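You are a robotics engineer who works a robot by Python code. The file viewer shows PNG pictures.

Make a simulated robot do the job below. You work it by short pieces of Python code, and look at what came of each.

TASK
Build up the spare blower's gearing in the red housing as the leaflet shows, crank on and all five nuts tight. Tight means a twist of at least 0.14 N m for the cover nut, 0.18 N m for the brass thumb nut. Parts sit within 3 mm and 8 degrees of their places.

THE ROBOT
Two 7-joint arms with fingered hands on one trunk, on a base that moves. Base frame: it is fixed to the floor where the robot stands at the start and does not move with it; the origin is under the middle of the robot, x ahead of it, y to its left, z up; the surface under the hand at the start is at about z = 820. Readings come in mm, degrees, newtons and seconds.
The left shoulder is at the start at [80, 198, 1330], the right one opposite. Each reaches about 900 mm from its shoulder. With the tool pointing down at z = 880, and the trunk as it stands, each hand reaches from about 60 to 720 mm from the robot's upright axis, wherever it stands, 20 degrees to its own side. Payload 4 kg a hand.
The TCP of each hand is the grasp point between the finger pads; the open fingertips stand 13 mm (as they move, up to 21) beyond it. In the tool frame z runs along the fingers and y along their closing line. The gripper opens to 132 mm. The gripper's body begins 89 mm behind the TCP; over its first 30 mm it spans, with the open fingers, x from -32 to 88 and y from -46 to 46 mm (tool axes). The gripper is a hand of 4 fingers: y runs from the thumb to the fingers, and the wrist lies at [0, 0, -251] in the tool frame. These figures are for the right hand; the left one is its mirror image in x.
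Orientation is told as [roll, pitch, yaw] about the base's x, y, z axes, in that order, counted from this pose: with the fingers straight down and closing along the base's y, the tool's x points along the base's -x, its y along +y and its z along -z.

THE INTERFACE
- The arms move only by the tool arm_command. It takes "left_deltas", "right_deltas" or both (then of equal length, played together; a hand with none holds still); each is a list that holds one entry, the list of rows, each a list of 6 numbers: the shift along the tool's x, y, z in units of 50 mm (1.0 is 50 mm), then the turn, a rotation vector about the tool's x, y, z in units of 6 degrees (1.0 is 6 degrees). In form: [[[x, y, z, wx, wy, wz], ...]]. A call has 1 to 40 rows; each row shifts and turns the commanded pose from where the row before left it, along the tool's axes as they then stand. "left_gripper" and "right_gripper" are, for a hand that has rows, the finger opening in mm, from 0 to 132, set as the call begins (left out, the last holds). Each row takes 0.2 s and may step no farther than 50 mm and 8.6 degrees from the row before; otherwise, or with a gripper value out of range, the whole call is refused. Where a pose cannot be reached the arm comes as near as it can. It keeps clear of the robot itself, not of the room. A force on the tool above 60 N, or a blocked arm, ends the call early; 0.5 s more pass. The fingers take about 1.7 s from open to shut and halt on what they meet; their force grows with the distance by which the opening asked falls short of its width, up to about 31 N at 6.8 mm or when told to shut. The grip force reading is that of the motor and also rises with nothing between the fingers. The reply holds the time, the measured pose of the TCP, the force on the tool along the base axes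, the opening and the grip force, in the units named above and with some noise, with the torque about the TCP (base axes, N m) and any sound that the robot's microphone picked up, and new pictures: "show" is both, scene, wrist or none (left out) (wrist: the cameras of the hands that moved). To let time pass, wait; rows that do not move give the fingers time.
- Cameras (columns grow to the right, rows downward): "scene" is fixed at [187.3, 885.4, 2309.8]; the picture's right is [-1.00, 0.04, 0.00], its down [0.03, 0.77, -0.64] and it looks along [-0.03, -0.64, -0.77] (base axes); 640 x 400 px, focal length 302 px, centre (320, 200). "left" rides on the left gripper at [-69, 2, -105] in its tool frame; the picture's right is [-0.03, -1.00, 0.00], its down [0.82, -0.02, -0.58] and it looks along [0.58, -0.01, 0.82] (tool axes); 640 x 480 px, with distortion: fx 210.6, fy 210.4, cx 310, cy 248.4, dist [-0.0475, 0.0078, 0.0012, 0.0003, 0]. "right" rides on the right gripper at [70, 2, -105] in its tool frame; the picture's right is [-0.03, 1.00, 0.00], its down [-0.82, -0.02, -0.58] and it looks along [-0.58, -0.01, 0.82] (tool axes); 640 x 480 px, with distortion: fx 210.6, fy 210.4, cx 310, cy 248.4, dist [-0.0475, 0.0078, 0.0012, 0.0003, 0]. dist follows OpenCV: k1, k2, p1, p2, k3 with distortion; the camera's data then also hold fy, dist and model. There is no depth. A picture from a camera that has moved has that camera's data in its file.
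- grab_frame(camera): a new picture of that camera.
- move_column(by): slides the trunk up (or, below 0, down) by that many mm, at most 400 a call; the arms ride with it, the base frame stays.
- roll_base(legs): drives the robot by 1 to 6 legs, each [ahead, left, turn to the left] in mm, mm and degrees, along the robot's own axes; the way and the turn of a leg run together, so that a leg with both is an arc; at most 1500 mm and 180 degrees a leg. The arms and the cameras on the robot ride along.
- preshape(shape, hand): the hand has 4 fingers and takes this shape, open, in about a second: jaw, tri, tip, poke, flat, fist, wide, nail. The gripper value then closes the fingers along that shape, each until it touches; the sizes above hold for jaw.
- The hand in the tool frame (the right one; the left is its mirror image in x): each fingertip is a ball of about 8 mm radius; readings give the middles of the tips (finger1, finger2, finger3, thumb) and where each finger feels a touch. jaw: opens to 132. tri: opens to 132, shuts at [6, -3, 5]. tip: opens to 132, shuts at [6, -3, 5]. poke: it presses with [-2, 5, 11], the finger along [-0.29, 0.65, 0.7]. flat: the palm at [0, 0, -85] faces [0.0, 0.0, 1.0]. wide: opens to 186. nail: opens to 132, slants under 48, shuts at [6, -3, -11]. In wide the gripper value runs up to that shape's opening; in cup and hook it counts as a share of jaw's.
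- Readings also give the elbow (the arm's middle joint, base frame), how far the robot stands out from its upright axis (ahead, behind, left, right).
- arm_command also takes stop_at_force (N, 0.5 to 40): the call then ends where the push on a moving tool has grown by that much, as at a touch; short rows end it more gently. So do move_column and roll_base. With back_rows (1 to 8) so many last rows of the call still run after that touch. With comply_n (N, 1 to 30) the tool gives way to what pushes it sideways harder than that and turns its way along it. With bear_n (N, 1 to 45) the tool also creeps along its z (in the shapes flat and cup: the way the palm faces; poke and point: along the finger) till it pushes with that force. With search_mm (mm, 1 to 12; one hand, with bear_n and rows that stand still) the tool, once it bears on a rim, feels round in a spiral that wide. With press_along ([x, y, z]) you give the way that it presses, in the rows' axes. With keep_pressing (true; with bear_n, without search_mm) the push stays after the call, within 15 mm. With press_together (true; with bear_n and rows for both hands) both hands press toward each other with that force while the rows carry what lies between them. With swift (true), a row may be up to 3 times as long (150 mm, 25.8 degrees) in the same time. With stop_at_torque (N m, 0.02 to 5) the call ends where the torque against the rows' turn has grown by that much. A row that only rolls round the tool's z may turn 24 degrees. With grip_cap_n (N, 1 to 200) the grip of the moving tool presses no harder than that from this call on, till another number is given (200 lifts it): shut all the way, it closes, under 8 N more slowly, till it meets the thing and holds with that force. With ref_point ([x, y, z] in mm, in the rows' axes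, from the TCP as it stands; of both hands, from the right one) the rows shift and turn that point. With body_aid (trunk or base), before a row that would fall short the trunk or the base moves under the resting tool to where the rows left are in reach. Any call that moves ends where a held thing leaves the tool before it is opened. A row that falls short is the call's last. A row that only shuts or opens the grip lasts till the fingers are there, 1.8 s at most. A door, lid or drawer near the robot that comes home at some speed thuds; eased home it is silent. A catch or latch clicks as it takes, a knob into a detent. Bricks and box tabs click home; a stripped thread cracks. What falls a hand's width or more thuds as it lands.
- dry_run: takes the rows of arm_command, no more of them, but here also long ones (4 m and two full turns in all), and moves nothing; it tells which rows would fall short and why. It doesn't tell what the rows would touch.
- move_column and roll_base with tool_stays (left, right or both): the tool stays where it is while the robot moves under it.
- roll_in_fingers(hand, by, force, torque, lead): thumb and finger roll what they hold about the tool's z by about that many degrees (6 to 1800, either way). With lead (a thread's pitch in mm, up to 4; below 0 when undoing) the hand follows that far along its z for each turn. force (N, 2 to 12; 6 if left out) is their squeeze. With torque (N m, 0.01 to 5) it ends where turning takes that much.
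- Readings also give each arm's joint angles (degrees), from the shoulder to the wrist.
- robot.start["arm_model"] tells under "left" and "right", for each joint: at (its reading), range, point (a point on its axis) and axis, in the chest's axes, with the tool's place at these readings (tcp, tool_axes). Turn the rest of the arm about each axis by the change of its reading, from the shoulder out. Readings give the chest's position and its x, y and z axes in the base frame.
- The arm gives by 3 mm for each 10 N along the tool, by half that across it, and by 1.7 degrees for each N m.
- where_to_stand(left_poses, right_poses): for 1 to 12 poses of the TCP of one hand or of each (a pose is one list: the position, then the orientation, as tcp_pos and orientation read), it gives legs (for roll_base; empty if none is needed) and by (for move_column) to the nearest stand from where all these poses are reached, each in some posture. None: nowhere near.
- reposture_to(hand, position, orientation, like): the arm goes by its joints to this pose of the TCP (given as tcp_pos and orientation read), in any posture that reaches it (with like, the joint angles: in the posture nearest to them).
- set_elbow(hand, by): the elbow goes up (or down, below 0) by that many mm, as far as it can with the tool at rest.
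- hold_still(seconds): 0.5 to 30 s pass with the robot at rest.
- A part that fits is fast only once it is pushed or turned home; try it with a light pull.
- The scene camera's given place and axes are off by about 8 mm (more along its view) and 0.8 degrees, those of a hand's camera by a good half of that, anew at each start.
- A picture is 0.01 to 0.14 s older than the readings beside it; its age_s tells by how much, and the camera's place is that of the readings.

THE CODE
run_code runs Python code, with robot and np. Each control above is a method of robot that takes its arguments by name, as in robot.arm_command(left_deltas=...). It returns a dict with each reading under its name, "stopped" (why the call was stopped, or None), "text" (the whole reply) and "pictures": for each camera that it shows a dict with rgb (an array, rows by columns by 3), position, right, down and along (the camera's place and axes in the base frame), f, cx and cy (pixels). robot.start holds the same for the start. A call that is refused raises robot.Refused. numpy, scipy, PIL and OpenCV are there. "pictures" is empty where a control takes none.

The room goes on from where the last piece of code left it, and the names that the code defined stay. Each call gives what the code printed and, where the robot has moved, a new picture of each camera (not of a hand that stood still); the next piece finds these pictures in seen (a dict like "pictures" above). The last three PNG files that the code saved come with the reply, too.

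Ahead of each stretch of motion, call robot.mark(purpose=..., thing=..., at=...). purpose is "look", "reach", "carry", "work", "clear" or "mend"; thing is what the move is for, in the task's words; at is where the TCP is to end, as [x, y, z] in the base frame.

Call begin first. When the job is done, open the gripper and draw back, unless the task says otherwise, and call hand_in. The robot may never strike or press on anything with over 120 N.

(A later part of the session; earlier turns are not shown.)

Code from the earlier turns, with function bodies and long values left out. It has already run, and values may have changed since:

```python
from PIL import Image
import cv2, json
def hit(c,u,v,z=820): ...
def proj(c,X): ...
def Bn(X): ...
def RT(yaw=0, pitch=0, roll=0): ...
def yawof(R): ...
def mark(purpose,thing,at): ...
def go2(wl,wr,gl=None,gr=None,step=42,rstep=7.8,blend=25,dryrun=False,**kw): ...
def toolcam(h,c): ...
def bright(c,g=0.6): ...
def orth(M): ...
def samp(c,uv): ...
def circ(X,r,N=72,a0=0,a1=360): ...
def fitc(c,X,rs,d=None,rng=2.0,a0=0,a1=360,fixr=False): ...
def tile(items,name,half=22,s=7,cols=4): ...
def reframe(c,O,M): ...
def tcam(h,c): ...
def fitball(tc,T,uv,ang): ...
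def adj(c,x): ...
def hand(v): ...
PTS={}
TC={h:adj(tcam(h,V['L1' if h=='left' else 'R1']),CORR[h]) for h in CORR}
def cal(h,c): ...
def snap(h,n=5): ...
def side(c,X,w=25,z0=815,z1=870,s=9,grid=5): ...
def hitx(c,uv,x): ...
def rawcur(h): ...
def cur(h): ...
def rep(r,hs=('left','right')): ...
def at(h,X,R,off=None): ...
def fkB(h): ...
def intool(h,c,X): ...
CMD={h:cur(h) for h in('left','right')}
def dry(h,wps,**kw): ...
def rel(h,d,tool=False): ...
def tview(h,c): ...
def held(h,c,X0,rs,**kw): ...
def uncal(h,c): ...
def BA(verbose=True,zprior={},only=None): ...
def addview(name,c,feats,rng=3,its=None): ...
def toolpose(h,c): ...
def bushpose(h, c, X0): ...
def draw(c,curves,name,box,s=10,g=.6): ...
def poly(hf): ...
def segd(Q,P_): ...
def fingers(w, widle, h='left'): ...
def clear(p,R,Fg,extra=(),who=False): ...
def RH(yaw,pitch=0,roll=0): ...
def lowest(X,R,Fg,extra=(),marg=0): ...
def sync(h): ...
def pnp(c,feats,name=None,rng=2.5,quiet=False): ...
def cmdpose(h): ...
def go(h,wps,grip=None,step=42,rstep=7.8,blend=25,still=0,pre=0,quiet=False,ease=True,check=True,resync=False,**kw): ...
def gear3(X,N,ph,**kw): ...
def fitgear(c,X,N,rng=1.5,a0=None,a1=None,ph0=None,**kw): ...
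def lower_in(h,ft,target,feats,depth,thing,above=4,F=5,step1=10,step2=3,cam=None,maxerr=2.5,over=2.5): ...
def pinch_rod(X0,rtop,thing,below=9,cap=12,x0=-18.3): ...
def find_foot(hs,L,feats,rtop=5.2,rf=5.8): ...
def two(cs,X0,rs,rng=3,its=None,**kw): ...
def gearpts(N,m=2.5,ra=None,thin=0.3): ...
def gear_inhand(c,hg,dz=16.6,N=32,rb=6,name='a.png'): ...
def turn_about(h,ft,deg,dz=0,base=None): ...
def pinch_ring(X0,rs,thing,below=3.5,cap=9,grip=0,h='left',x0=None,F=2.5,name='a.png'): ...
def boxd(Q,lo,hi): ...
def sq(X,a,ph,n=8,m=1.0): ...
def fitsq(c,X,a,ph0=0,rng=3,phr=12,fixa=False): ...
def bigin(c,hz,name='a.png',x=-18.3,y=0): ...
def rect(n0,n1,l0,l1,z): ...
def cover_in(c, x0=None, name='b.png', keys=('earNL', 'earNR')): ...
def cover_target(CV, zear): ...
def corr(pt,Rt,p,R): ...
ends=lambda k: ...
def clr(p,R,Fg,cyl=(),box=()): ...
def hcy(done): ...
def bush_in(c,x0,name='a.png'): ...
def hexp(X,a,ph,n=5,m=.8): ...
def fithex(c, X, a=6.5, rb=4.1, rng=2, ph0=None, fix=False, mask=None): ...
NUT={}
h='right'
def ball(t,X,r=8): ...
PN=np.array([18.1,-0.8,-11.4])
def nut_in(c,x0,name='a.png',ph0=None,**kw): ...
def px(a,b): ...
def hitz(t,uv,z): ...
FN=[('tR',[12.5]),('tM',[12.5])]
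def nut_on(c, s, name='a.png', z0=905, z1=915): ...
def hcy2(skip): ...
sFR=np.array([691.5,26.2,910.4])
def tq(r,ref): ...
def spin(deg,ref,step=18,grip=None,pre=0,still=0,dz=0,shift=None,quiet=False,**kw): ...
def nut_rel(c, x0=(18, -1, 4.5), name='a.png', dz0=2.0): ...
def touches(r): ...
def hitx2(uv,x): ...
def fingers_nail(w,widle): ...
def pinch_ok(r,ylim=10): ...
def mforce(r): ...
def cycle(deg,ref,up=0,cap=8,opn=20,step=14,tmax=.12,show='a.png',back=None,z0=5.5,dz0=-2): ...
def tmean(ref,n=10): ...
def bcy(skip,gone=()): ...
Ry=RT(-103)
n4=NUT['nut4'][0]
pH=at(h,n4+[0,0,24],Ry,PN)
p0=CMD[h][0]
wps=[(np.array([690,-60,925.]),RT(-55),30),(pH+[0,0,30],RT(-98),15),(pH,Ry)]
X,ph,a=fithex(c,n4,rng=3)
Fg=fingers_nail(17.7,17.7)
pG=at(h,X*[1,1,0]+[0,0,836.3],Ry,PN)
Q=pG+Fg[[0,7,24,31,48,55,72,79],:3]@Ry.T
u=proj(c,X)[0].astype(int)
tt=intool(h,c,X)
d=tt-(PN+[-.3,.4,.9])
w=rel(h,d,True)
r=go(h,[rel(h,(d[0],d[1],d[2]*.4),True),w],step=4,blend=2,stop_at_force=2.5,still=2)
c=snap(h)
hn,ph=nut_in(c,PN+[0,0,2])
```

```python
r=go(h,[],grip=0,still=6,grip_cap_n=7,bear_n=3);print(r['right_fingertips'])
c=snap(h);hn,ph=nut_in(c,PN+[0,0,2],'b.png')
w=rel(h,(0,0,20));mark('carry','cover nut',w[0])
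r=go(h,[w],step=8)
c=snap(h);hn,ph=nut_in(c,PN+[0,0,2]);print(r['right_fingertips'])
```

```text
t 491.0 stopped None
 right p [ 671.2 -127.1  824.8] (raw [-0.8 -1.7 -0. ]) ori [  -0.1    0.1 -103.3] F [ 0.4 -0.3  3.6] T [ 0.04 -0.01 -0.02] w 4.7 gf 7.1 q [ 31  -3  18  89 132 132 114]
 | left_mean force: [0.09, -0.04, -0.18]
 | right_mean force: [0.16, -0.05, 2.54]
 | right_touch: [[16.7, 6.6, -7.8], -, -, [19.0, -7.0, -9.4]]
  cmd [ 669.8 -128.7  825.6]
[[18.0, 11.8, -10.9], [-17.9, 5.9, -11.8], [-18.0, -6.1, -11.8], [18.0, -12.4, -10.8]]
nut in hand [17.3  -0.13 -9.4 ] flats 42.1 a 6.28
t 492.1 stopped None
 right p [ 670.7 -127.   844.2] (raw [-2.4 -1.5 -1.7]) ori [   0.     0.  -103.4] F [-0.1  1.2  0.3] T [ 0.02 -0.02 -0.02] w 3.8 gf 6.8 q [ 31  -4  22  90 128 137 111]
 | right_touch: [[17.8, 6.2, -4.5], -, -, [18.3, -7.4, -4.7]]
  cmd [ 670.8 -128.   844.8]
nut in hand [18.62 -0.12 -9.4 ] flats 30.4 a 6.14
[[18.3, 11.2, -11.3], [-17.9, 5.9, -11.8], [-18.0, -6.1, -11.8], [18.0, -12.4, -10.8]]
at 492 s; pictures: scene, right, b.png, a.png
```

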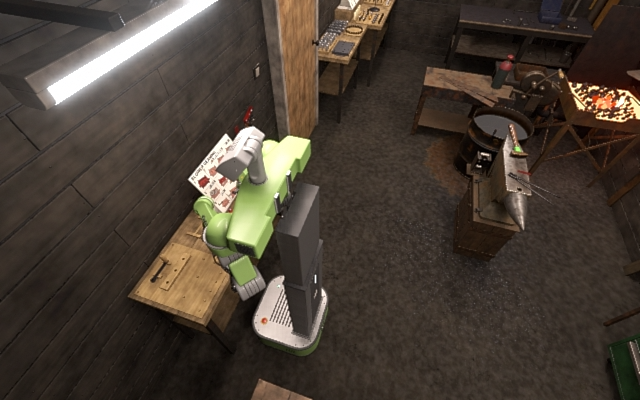

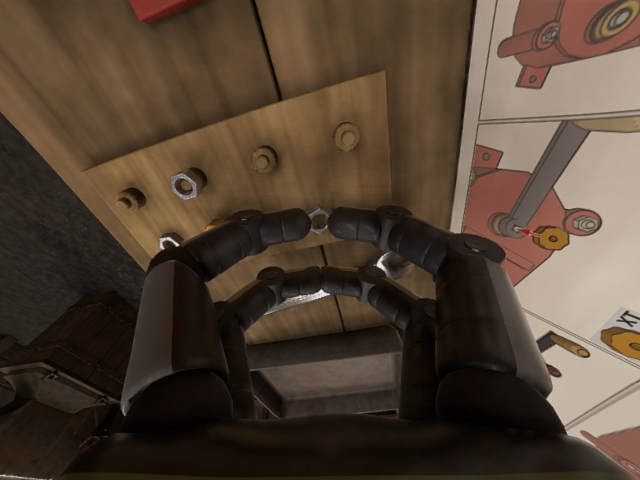

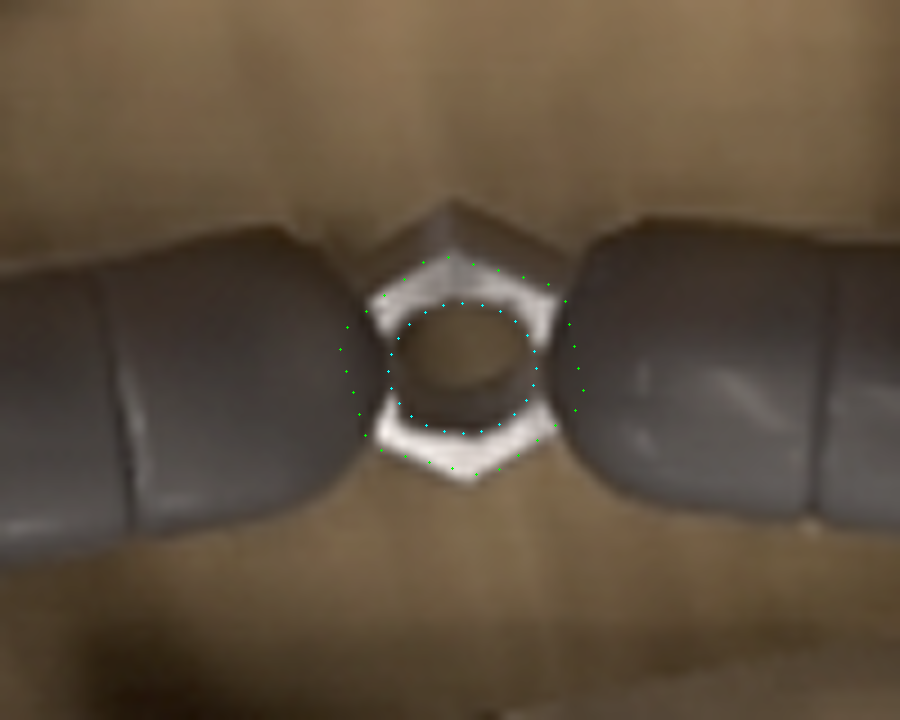

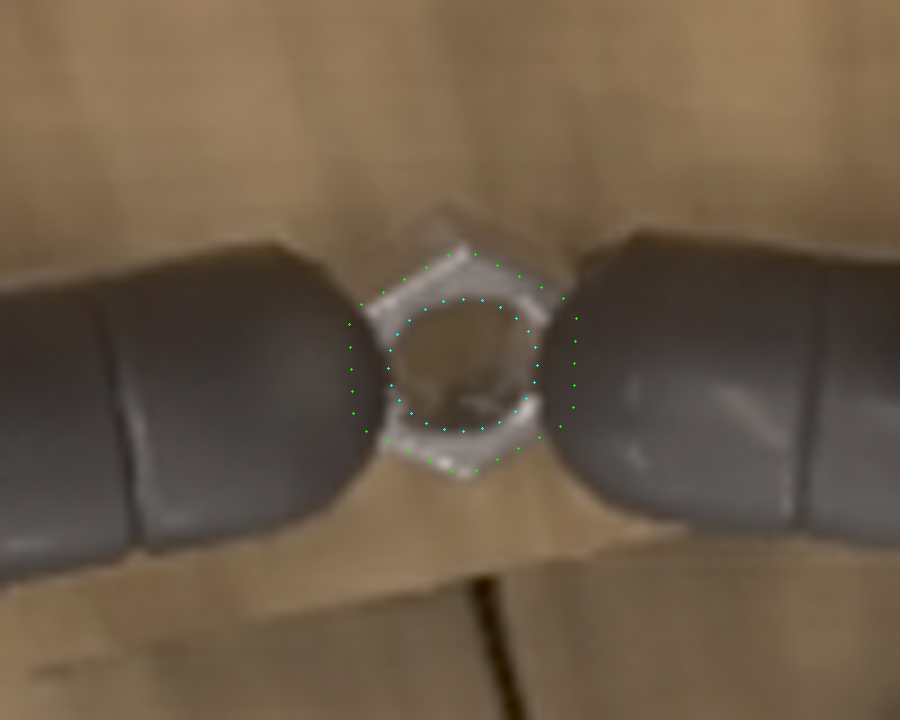

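```python
hn=np.array([17.5,-.1,-7.2]);fn=hn+[0,-.8,6.5];Rn=RT(-68)
pT=at(h,PTS['studFL']+[0,0,15],Rn,fn);print(pT)
sync('left');pC=np.array([881,465,905.])
wr=[(np.array([678,-110,935.]),RT(-100),40),(np.array([715,80,945.]),RT(-80),40),(pT+[3,-15,12],Rn,10),(pT,Rn)]
wl=[(np.array([700,380,985.]),RT(170),50),(np.array([850,470,965.]),RT(255),30),(pC,RT(270))]
go2(wl,wr,dryrun=True)
```

```text
[709.86 171.53 924.75]
22 every row is in reach
left fingertips at the last pose, as now bent (base frame): [[1049.0, 99.0, 899.0], [1061.0, 133.0, 899.0], [922.0, 182.0, 899.0], [910.0, 148.0, 899.0]]
right fingertips at the last pose, as now bent (base frame): [[735.0, -62.0, 935.0], [731.0, -99.0, 936.0], [719.0, -99.0, 936.0], [712.0, -63.0, 935.0]]
at 492 s; pictures: scene
```

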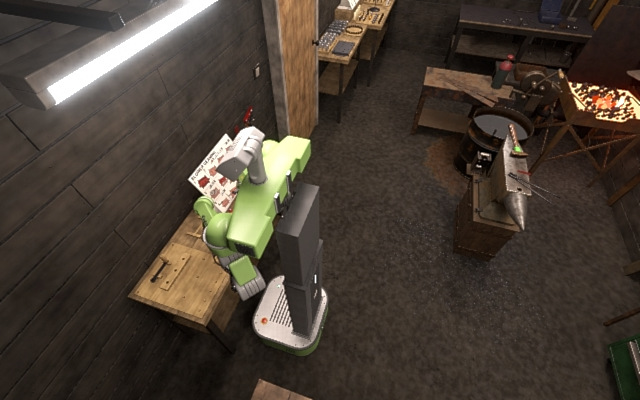

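```python
mark('carry','cover nut',pT)
r=go2(wl,wr,gl=34);sync('left');sync('right')
c=snap(h);R22=c;hn2,ph=nut_in(c,hn,'b.png')
FL_=[('tL',[12.5]),('tM',[12.5]),('tR',[12.5])]
cp,o=pnp(c,FL_,'c.png');p,R=toolpose(h,cp);print(p+R@fn)
u=proj(cp,PTS['studFL'])[0].astype(int);draw(cp,[circ(PTS['studFL'],3.1),circ(PTS['studFL']*[1,1,0]+[0,0,900.8],13),circ(p+R@fn,4.1)],'a.png',(u[0]-45,u[1]-35,u[0]+45,u[1]+45),9,.7);
```

```text
t 497.1 stopped None
 left p [879.7 465.8 906. ] (raw [ 0.6  0.5 -0.5]) ori [ -0.4  -0.1 -89.9] F [-1.5  0.5  0.1] T [ 0.03 -0.01  0.01] w 33.0 gf 0.0 q [  1  33  10  63 130 134 130]
 right p [709.5 170.2 924.4] (raw [ 0.   0.1 -1.8]) ori [ -0.2   0.1 -68.3] F [ 1.6  0.2 -0.9] T [-0.01  0.04 -0.01] w 3.8 gf 6.9 q [-16 -12  46  83 108 162 102]
 | right_touch: [[17.4, 5.9, -4.0], -, -, [17.8, -6.8, -5.2]]
nut in hand [17.28 -0.15 -7.2 ] flats 33.6 a 6.44
pnp shift [0.6  3.09 4.45] rot [-0.09  0.03 -0.08] {'tL': [0.2, -1.4], 'tM': [-3.5, 0.2], 'tR': [6.3, 0.9]}
[702.89 189.06 929.68]
at 497 s; pictures: scene, right, left, b.png, c.png, a.png
```

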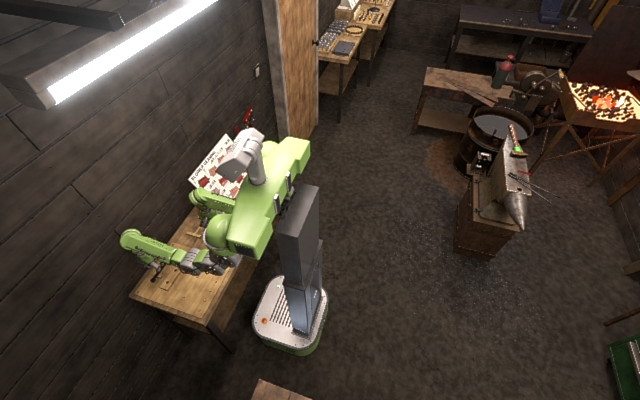

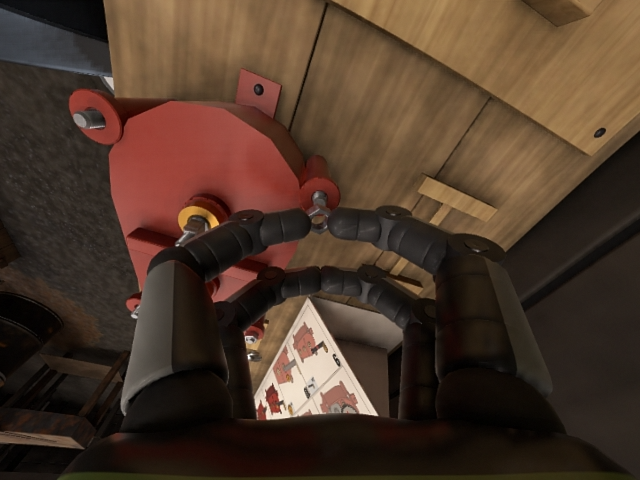

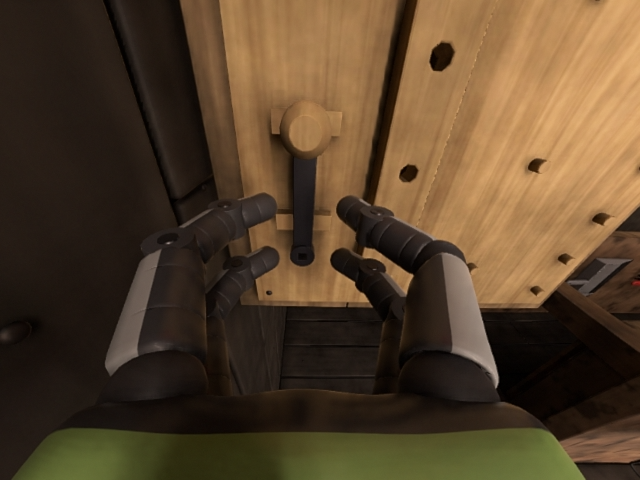

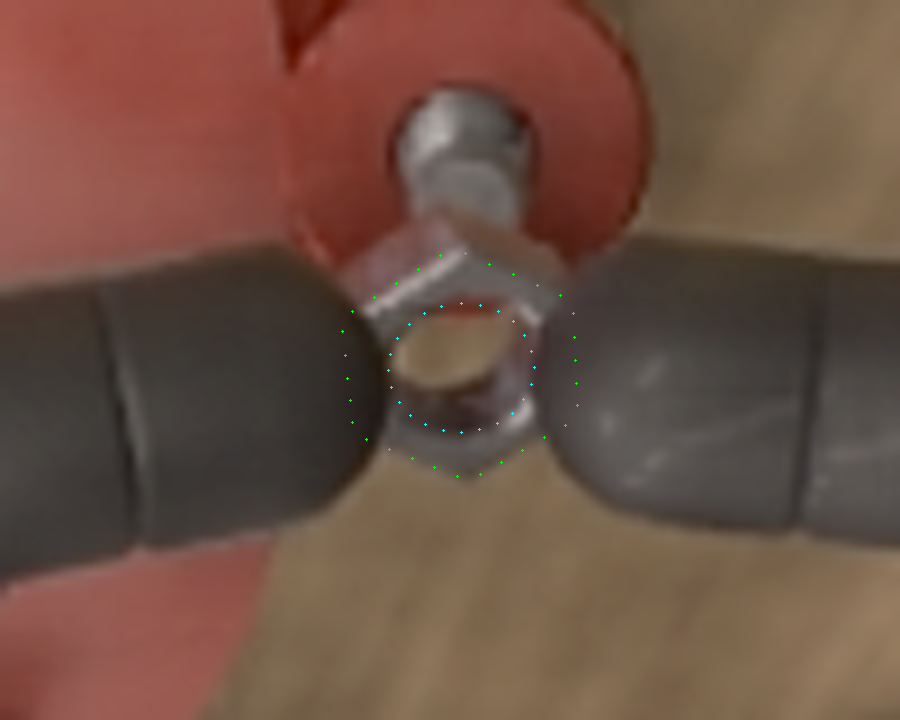

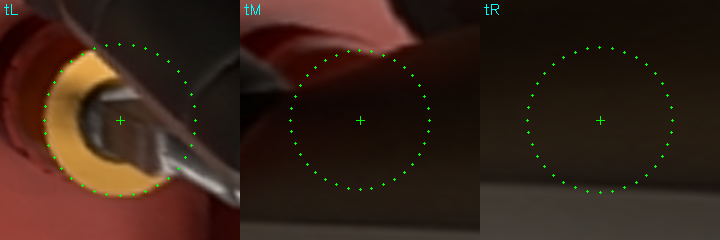

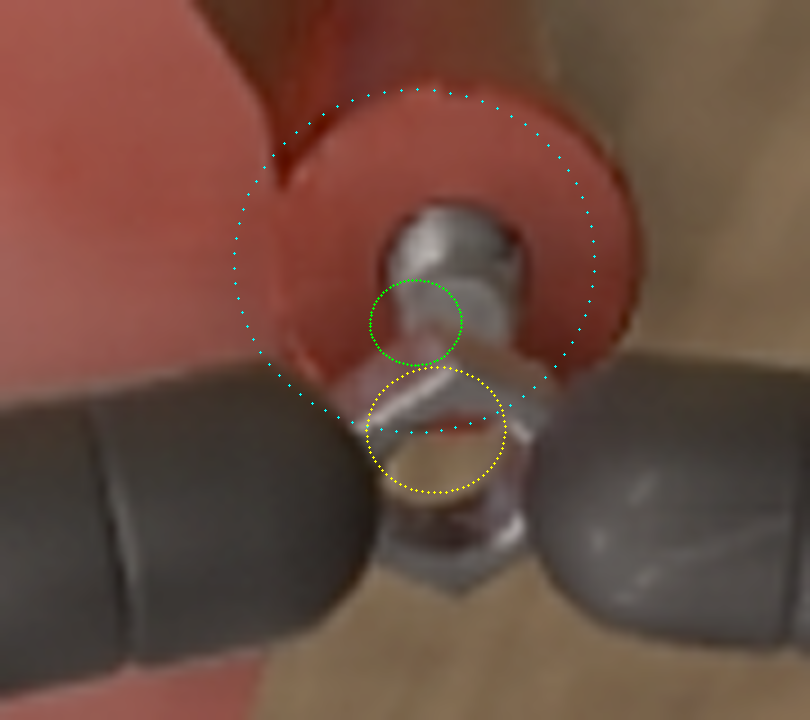

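```python
L58=snap('left')
cp,o=pnp(c,[('studNL',[3.1])]);p,R=toolpose(h,cp)
x0_,y0_=u[0]-45,u[1]-35
sFL=hit(cp,*px(462,320),910.4);print(sFL)
Xe,rr=fitc(cp,sFL*[1,1,0]+[0,0,900.8],[13],a0=20,a1=190);print(Xe,rr);PTS['eFL']=Xe
FE=[('studNL',[3.1]),('eFL',[13],dict(a0=65,a1=160,fixr=True))]
hn=np.array([17.3,-.15,-7.2]);fn=hn+[0,-1.3,6.4]
r,c=lower_in(h,fn,sFL,FE,2,'cover nut',above=4,F=2,cam=cp,step1=6,step2=1.5,over=2)
if r is not None: hn2,ph=nut_in(c,hn,'a.png',rng=.7,ph0=30,fix=True)
```

```text
pnp shift [-0.13  0.09  0.08] rot [ 0.   -0.01  0.  ] {'studNL': [-0.0, -0.0]}
[703.7 187.6 910.4]
[703.09 187.06 900.8 ] [12.63]
t 498.1 stopped None
 right p [712.8 173.3 914.2] (raw [-1.1 -2.  -0.9]) ori [ -0.1   0.1 -68.3] F [-0.4 -0.4 -0.3] T [-0.02 -0.01  0.01] w 3.8 gf 6.9 q [-16 -10  43  83 113 156 108]
 | right_touch: [[18.4, 6.1, -4.0], -, -, [18.3, -6.9, -5.2]]
  cmd [711.6 172.  912.6]
pnp shift [-0.52 -0.99 -0.16] rot [-0.01  0.01 -0.11] {'studNL': [-0.0, 0.3], 'eFL': [-0.0, -0.4]}
foot [704.5  187.79 914.9 ] err [-0.8  -0.19 -4.5 ]
t 499.7 stopped stopped in row 5 (right hand): the force on the tool changed by as much as was asked; the commanded pose now lies on the row's line, as far along as the tool got
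 right p [710.7 173.  908.7] (raw [ 0.1 -2.2 -0.8]) ori [ -0.2   0.  -68.2] F [-0.  -1.1  0.6] T [0.01 0.01 0.01] w 4.2 gf 7.1 q [-16 -12  44  82 116 153 111]
 | right_touch: [[15.6, 5.6, -4.0], -, -, [18.8, -6.9, -3.8]]
 | stopped in row 5 (right hand): the force on the tool changed by as much as was asked; the commanded pose now lies on the row's line, as far along as the tool got
  cmd [710.8 171.8 904.1]
pnp shift [ 0.08 -1.05  0.18] rot [-0.01  0.02 -0.09] {'studNL': [-0.0, 0.2], 'eFL': [0.0, -0.3]}
foot now [703.02 187.42 909.69] depth 0.7
nut in hand [18.54 -0.68 -7.2 ] flats 32.5 a 6.5
at 500 s; pictures: scene, right, a.png
```

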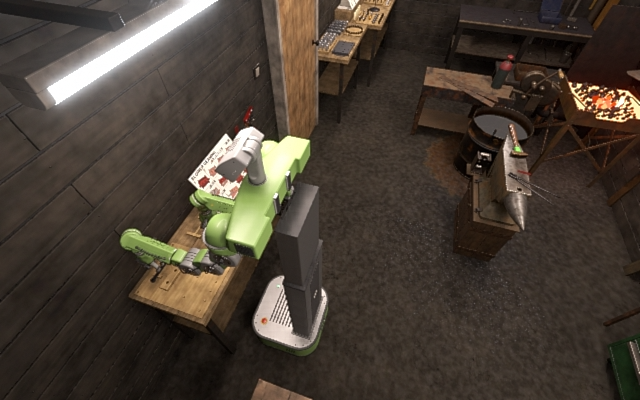

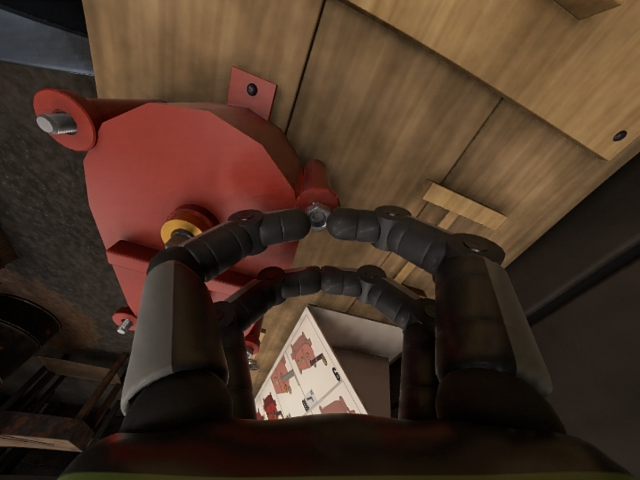

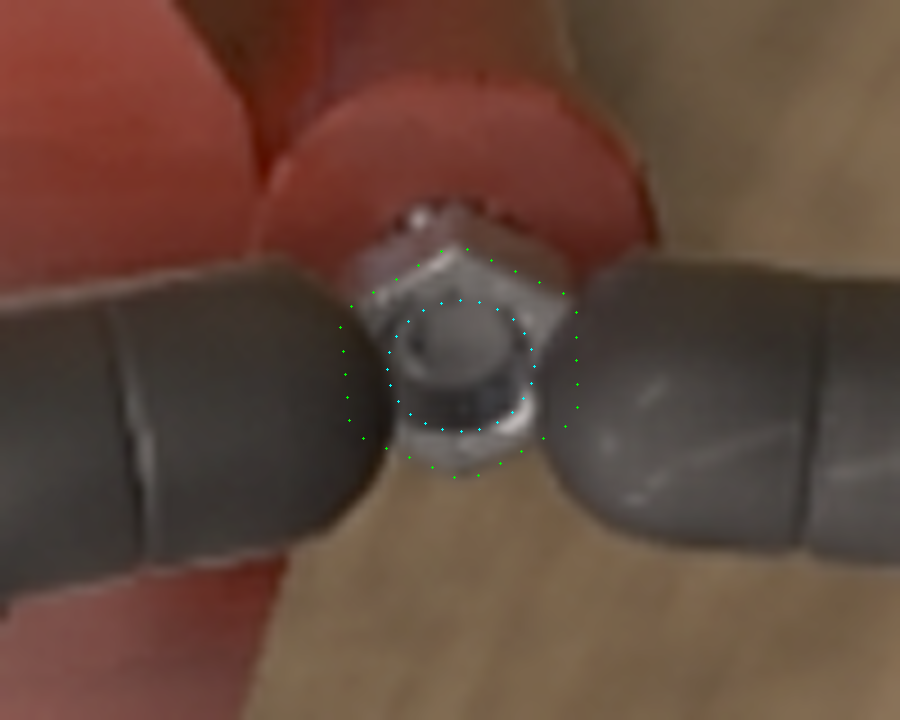

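```python
p,R=toolpose(h,c);st=R.T@(sFL-p);print(st)
refN=np.array([st[0],st[1],-10.]);mark('work','cover nut',at(h,sFL*[1,1,0]+[0,0,911],RT(132),PN))
r=spin(-200,refN,step=18,grip=22,pre=1,swift=True,dz=7.5,still=1)
c=snap(h);cp,o=pnp(c,FL_[:2],'c.png');p,R=toolpose(h,cp);print(p)
X,ph,dzn=nut_rel(c,(18,-.6,p[2]-913.2),dz0=2.5)
```

```text
[17.21 -0.75 -1.51]
t 503.9 stopped None
 right p [693.9 199.5 902.5] (raw [-2.  -0.2 -2.1]) ori [  0.2  -0.1 132.1] F [-0.9 -0.   0. ] T [0.01 0.   0.01] w 22.2 gf 0.0 q [-21 -29  75  57 133 130 -68]
  torque on the axis 0.022
pnp shift [-2.11  0.48 -1.05] rot [-0.09 -0.02 -0.05] {'tL': [4.3, 0.4], 'tM': [-0.4, -0.2]}
[691.76 200.11 901.6 ]
nut [ 15.57   0.32 -11.6 ] flats 12.2 stud [ 15.67   1.48 -14.26] nut top above stud tip -2.66
at 504 s; pictures: scene, right, c.png, a.png
```

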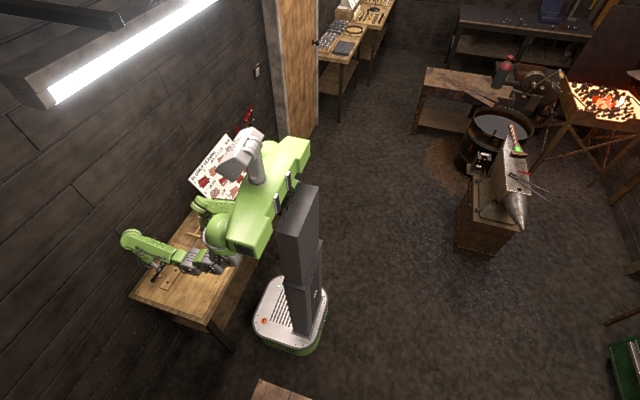

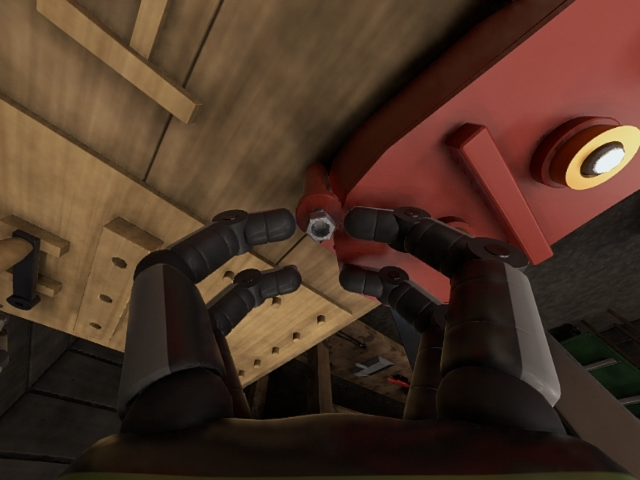

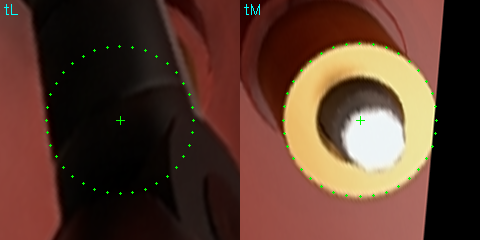

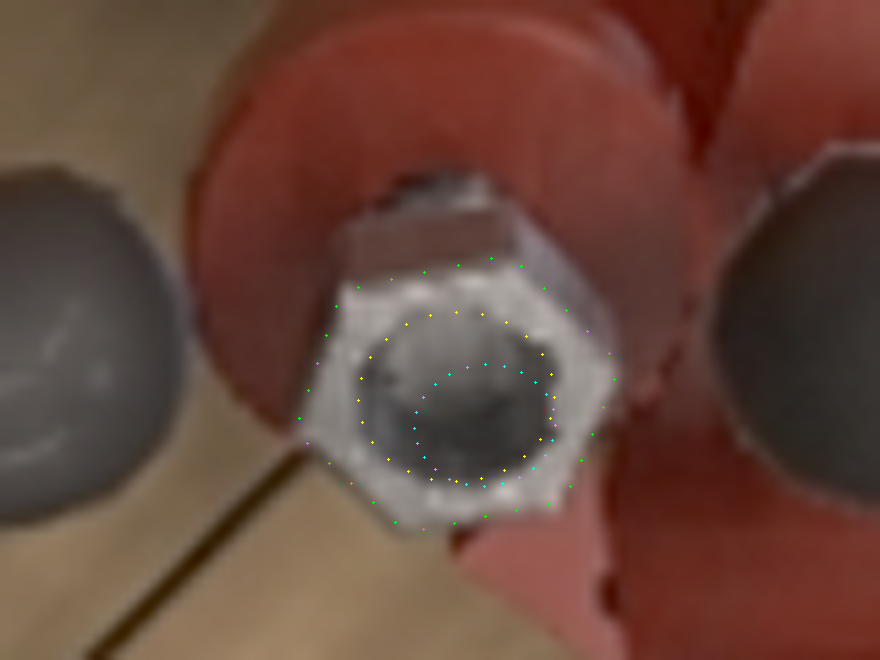

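```python
refN=np.array([17.9,-.3,-10.])
r=spin(18,refN,step=8,shift=(-1.6,.5,.8),quiet=True)
c=snap(h);nut_rel(c,(18,-.3,-13.5),'b.png',dz0=3.3)
r=go(h,[],grip=0,still=3,grip_cap_n=8);print(r['right_fingertips'])
if pinch_ok(r):
    r=spin(180,refN,step=8.4,stop_at_torque=.12,bear_n=2,still=1)
    c=snap(h);nut_rel(c,(18,-.3,-13),dz0=2.5)
```

```text
nut [ 18.09  -0.95 -13.5 ] flats 28.3 stud [ 18.12  -0.49 -10.53] nut top above stud tip 2.97
t 506.7 stopped None
 right p [696.1 201.8 900.3] (raw [-2.4  1.1  1. ]) ori [  0.   -0.1 114. ] F [-0.5 -0.7  0.3] T [-0.04  0.03  0.  ] w 4.7 gf 8.5 q [-22 -26  72  60 132 132 -50]
 | left_mean force: [-0.01, 0.1, 0.03]
 | right_mean force: [-0.36, -0.18, 0.28]
 | right_touch: [[18.8, 5.4, -11.1], -, -, [18.3, -7.9, -11.1]]
  cmd [694.9 202.4 901.2]
[[18.6, 11.3, -11.0], [-18.1, 6.1, -12.0], [-17.8, -6.4, -12.6], [17.9, -14.5, -11.0]]
t 511.6 stopped None
 right p [711.4 172.1 899.9] (raw [-0.7 -0.9 -1.5]) ori [ -0.2  -0.  -66.3] F [2.2 2.2 1.8] T [ 0.02  0.02 -0.04] w 4.3 gf 8.7 q [-16 -10  39  85 117 151 110]
 | right_touch: [[18.1, 6.4, -10.9], -, -, [18.4, -6.6, -10.9]]
  torque on the axis 0.012
nut [ 19.57  -0.92 -13.  ] flats 48.3 stud [ 19.56  -2.87 -12.63] nut top above stud tip 0.37
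at 512 s; pictures: scene, right, b.png, a.png
```

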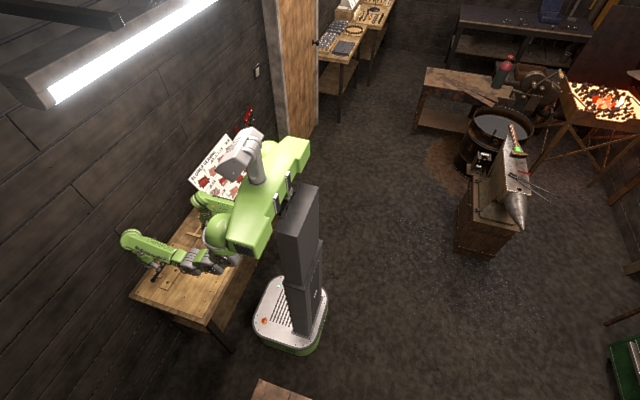

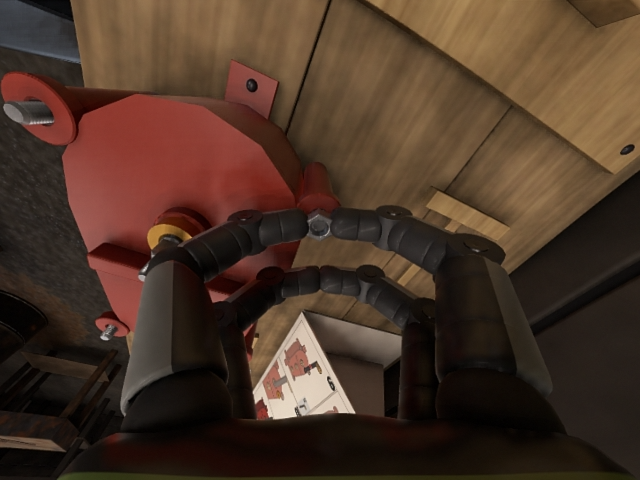

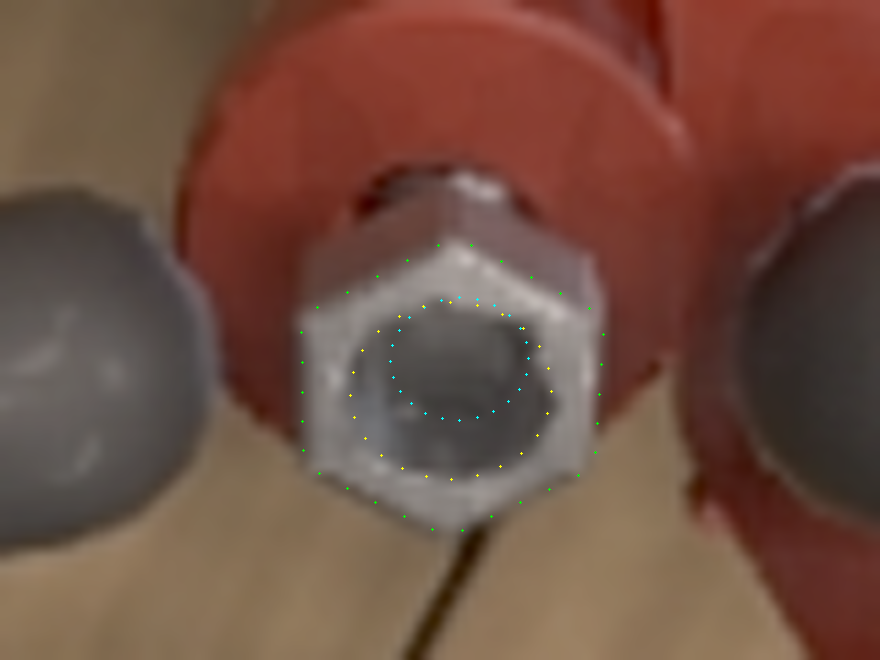

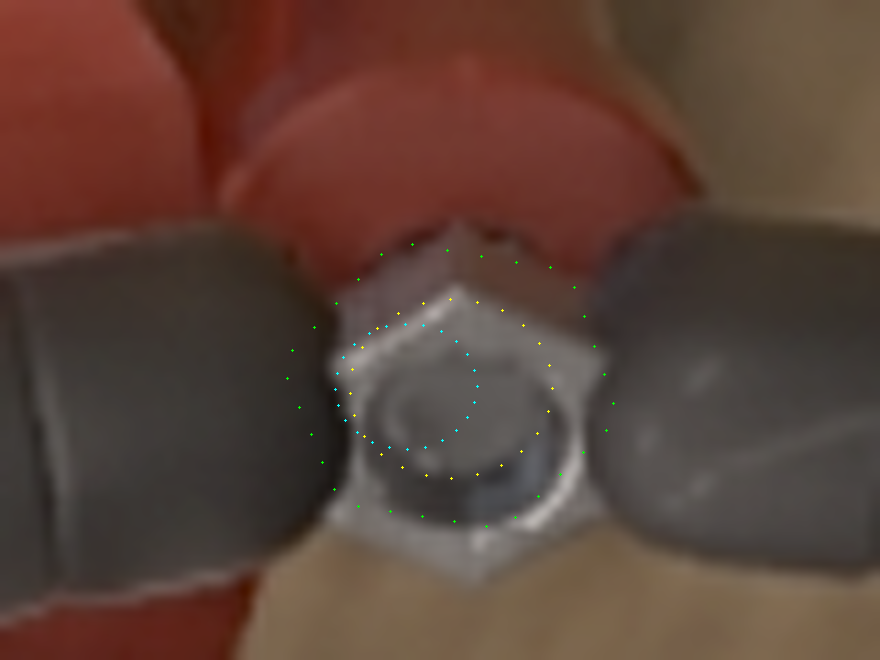

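```python
def crop_nut(c,X,s=7):
    u=proj(TC[h],X)[0].astype(int);return cv2.resize(bright(c,.7)['rgb'][u[1]-28:u[1]+20,u[0]-26:u[0]+26],None,fx=s,fy=s,interpolation=cv2.INTER_CUBIC)
def run_down(n,deg,ref,up=0,cap=8,opn=20,step=14,tmax=.1,name='b.png',first_back=None):
    ims=[]
    for i in range(n):
        b=deg if (i or first_back is None) else first_back
        r=spin(-b,ref,step=20,grip=opn,pre=1,swift=True,dz=-(up if i==0 else 0),quiet=True)
        if r['stopped']: rep(r,(h,));break
        r=go(h,[],grip=0,still=3,grip_cap_n=cap,quiet=True);print(i,'pinch',touches(r),r[h+'_width'],mforce(r))
        if not pinch_ok(r): print('bad pinch');ims.append(crop_nut(snap(h),ref));break
        r=spin(deg,ref,step=step,stop_at_torque=tmax,swift=True,still=1,quiet=True)
        print('   end',touches(r),'F',Bn(r[h+'_wrist_force']).round(1),'T',tq(r,ref),'z %.1f yaw %.0f'%(CMD[h][0][2],yawof(CMD[h][1])[2]),r['stopped'])
        ims.append(crop_nut(snap(h),ref))
        if r['stopped']: break
    if ims:
        while len(ims)%4 and len(ims)>4: ims.append(ims[0]*0)
        Image.fromarray(np.hstack(ims) if len(ims)<=4 else np.vstack([np.hstack(ims[i:i+4]) for i in range(0,len(ims),4)])).save(name)
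    return r
r=run_down(3,180,refN,up=.8)
```

```text
0 pinch  [[18.4, 5.0, -10.5], -, -, [19.0, -8.0, -11.1]] 5.0 [-0.4 -0.4  0.2]
   end  [[18.2, 5.9, -10.7], -, -, [19.0, -7.1, -10.8]] F [ 4.1  3.4 -0.6] T 0.042 z 898.8 yaw -66 None
1 pinch  [[17.5, 5.3, -11.3], -, -, [19.9, -7.6, -10.5]] 4.3 [0.3 0.2 0.2]
   end  [[18.1, 6.3, -10.8], -, -, [19.3, -7.2, -10.8]] F [ 0.6  0.1 -0.5] T 0.001 z 898.6 yaw -66 None
2 pinch  [[19.5, 11.2, -2.5], -, -, [18.6, -8.1, -10.6]] 7.8 [-0.7 -0.5  0.3]
bad pinch
at 533 s; pictures: scene, right, b.png
```

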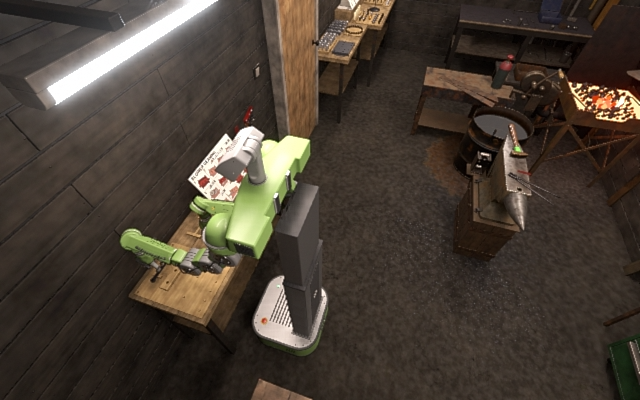

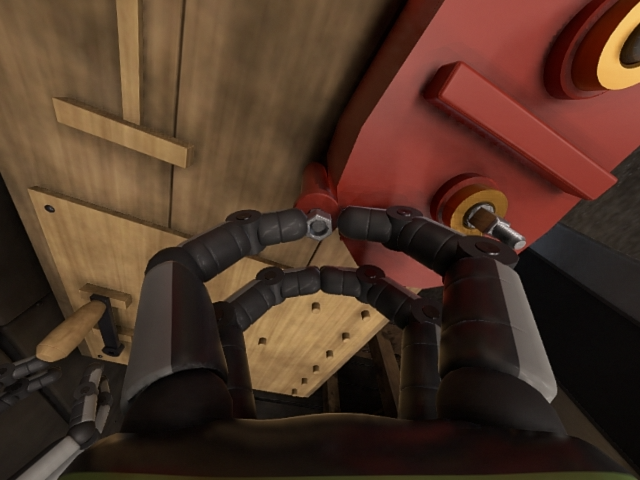

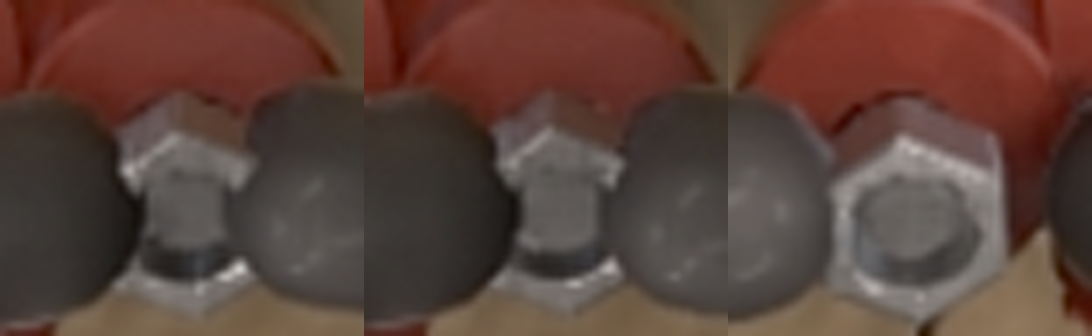

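```python
def repinch(up,cap=8,opn=19,shift=(0,0)):
    mark('mend','cover nut',CMD[h][0]+[0,0,up])
    r=go(h,[rel(h,(shift[0],shift[1],-up),True)],grip=opn,pre=1,quiet=True)
    r=go(h,[],grip=0,still=3,grip_cap_n=cap,quiet=True);print('repinch',touches(r),r[h+'_width'],mforce(r));mark('work','cover nut',CMD[h][0]);return r
r=repinch(1.3)
if pinch_ok(r):
    r=spin(180,refN,step=14,stop_at_torque=.1,swift=True,still=1)
    if not r['stopped']: r=run_down(3,180,refN)
```

```text
repinch  [[17.7, 5.0, -11.0], -, -, [19.4, -8.1, -11.9]] 5.7 [-0.6 -0.2 -0.2]
t 539.6 stopped None
 right p [712.1 172.1 900.7] (raw [-0.8 -1.3 -0.5]) ori [ -0.1  -0.2 -66.4] F [2.7 2.8 0.7] T [-0.09  0.01 -0.04] w 3.8 gf 8.1 q [-16  -6  32  90 114 155 107]
 | right_touch: [[17.8, 5.0, -9.9], -, -, [19.1, -6.6, -10.9]]
  torque on the axis 0.025
0 pinch  [[18.3, 4.6, -11.0], -, -, [19.2, -7.8, -10.7]] 4.1 [-0.4 -0.1  0.2]
   end  [[18.4, 5.7, -9.4], -, -, [19.5, -7.0, -10.6]] F [ 2.5  2.1 -0.7] T -0.043 z 900.1 yaw -67 None
1 pinch  [[18.3, 4.5, -11.4], -, -, [19.5, -8.0, -11.0]] 5.3 [-0.  -0.1  0.1]
   end  [[17.6, 5.7, -10.0], -, -, [19.1, -6.8, -10.2]] F [ 2.2  1.6 -0.1] T -0.023 z 900.6 yaw -67 None
2 pinch  [[16.5, 5.6, -7.6], -, -, [19.2, -7.4, -10.4]] 5.4 [-0.3 -0.4 -0.1]
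   end  [[17.1, 5.7, -7.2], -, -, [17.6, -7.0, -8.8]] F [2.7 2.7 0.8] T 0.003 z 900.2 yaw -67 None
at 564 s; pictures: scene, right, b.png
```

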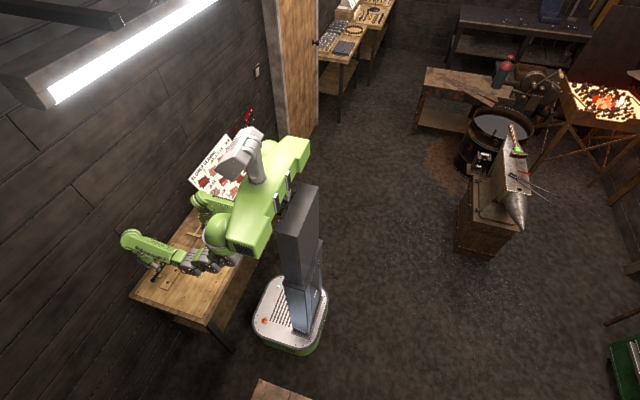

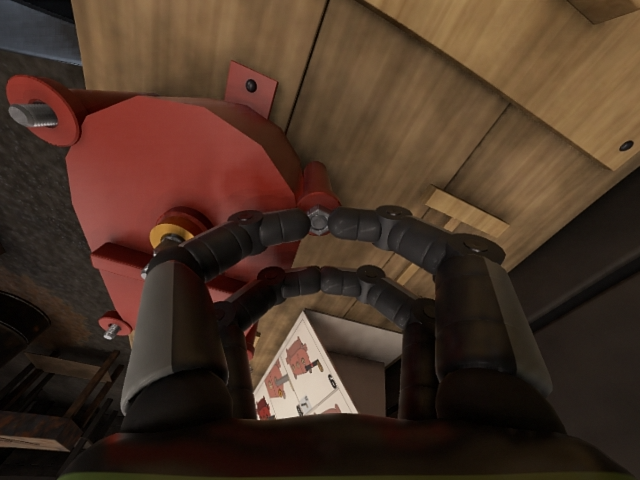

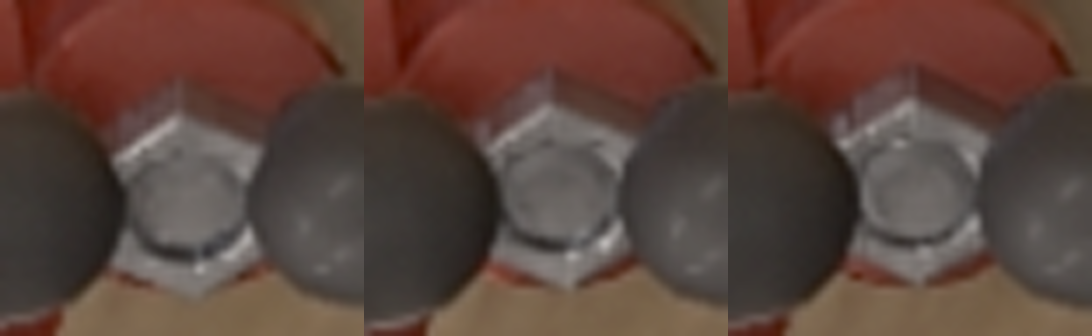

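```python
r=run_down(5,180,refN,cap=10)
```

```text
0 pinch  [[18.0, 5.0, -8.2], -, -, [18.7, -8.2, -7.6]] 4.6 [0.2 0.3 0.2]
   end  [[16.7, 6.6, -5.5], -, -, [18.6, -7.2, -6.0]] F [2.7 2.2 1. ] T 0.0 z 899.8 yaw -67 None
1 pinch  [[17.8, 5.1, -5.7], -, -, [18.7, -7.6, -6.2]] 5.4 [-0.5 -0.1  0.4]
   end  [[17.1, 5.7, -5.5], -, -, [18.0, -6.6, -4.9]] F [ 2.6 -0.2  2.6] T 0.031 z 901.6 yaw -67 None
2 pinch  [[16.8, 4.8, -5.7], -, -, [17.0, -7.7, -7.2]] 4.6 [-0.2 -0.1  0.6]
   end  [[17.3, 5.9, -3.7], -, -, [17.7, -6.2, -4.6]] F [3.4 1.3 0.3] T -0.034 z 900.5 yaw -67 None
3 pinch  [[17.7, 4.9, -5.6], -, -, [19.4, -8.4, -6.4]] 4.5 [-0.5 -0.2  0.7]
   end  [[16.1, 6.1, -4.1], -, -, [15.6, -7.3, -4.3]] F [ 0.5 10.3  2.8] T 0.005 z 901.2 yaw -67 None
4 pinch  [[20.4, 5.2, -5.0], -, -, [17.3, -8.0, -5.9]] 4.4 [-0.6 -0.3  0.6]
   end  [[17.3, 4.4, -5.9], -, -, [16.5, -8.4, -4.1]] F [3.2 8.3 2.8] T 0.003 z 901.4 yaw -66 None
at 607 s; pictures: scene, b.png
```

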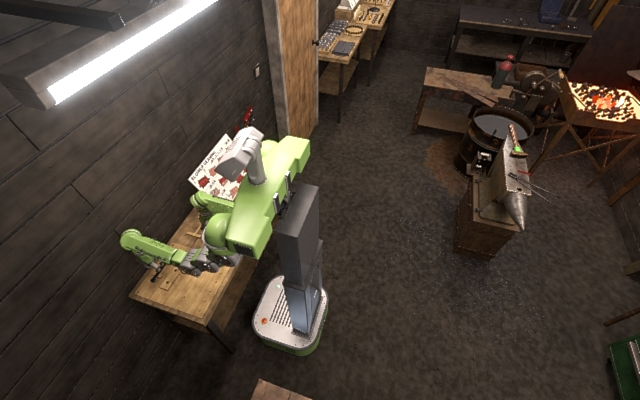

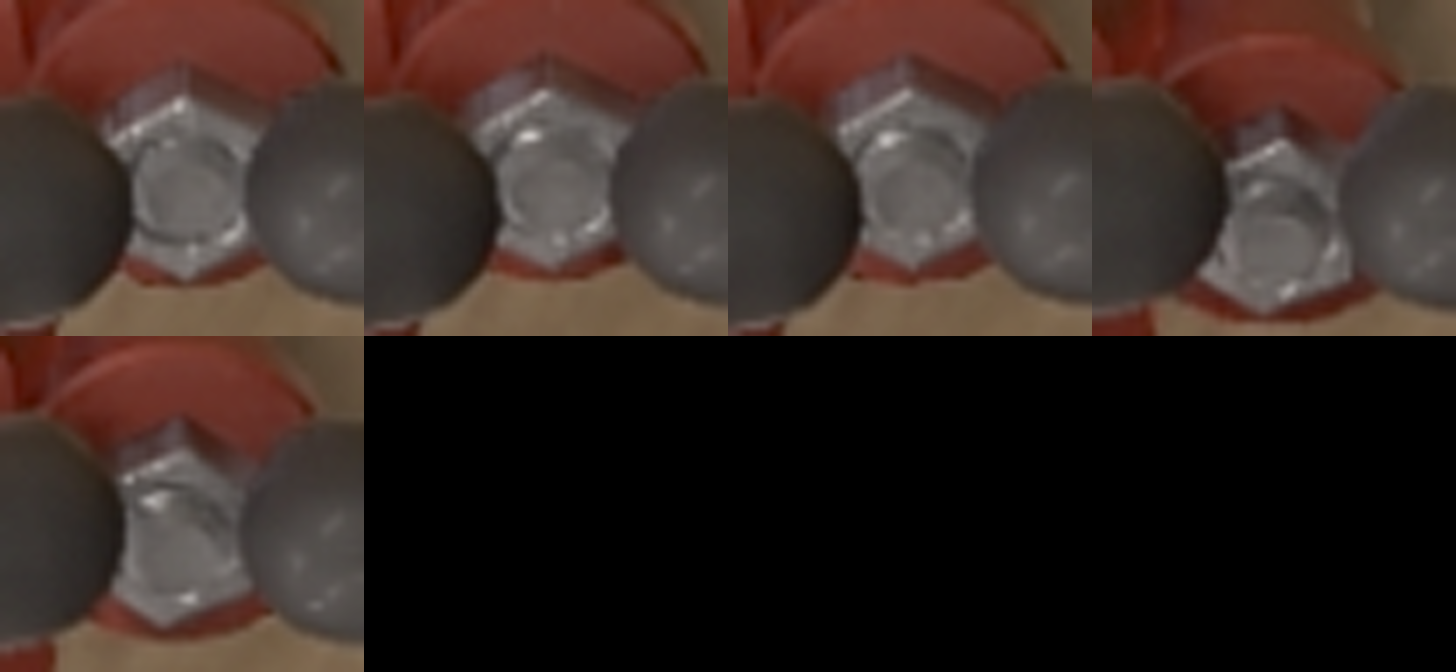

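```python
r=spin(-180,refN,step=20,grip=20,pre=1,swift=True,still=1)
c=snap(h);R23=c;p,R=cur(h)
X,ph,dzn=nut_rel(c,(18,-.6,p[2]-907.6),dz0=-2.5)
```

```text
t 611.9 stopped None
 right p [694.5 202.4 901.6] (raw [-0.4  1.4 -1.8]) ori [  0.1  -0.2 113.5] F [ 0.8 -0.4  0.8] T [-0.03  0.01  0.  ] w 19.8 gf 0.0 q [-22 -22  62  68 128 137 -53]
  torque on the axis -0.01
nut [17.28 -1.46 -5.97] flats 23.1 stud [17.28 -2.91 -5.36] nut top above stud tip 0.61
at 612 s; pictures: scene, right, a.png
```

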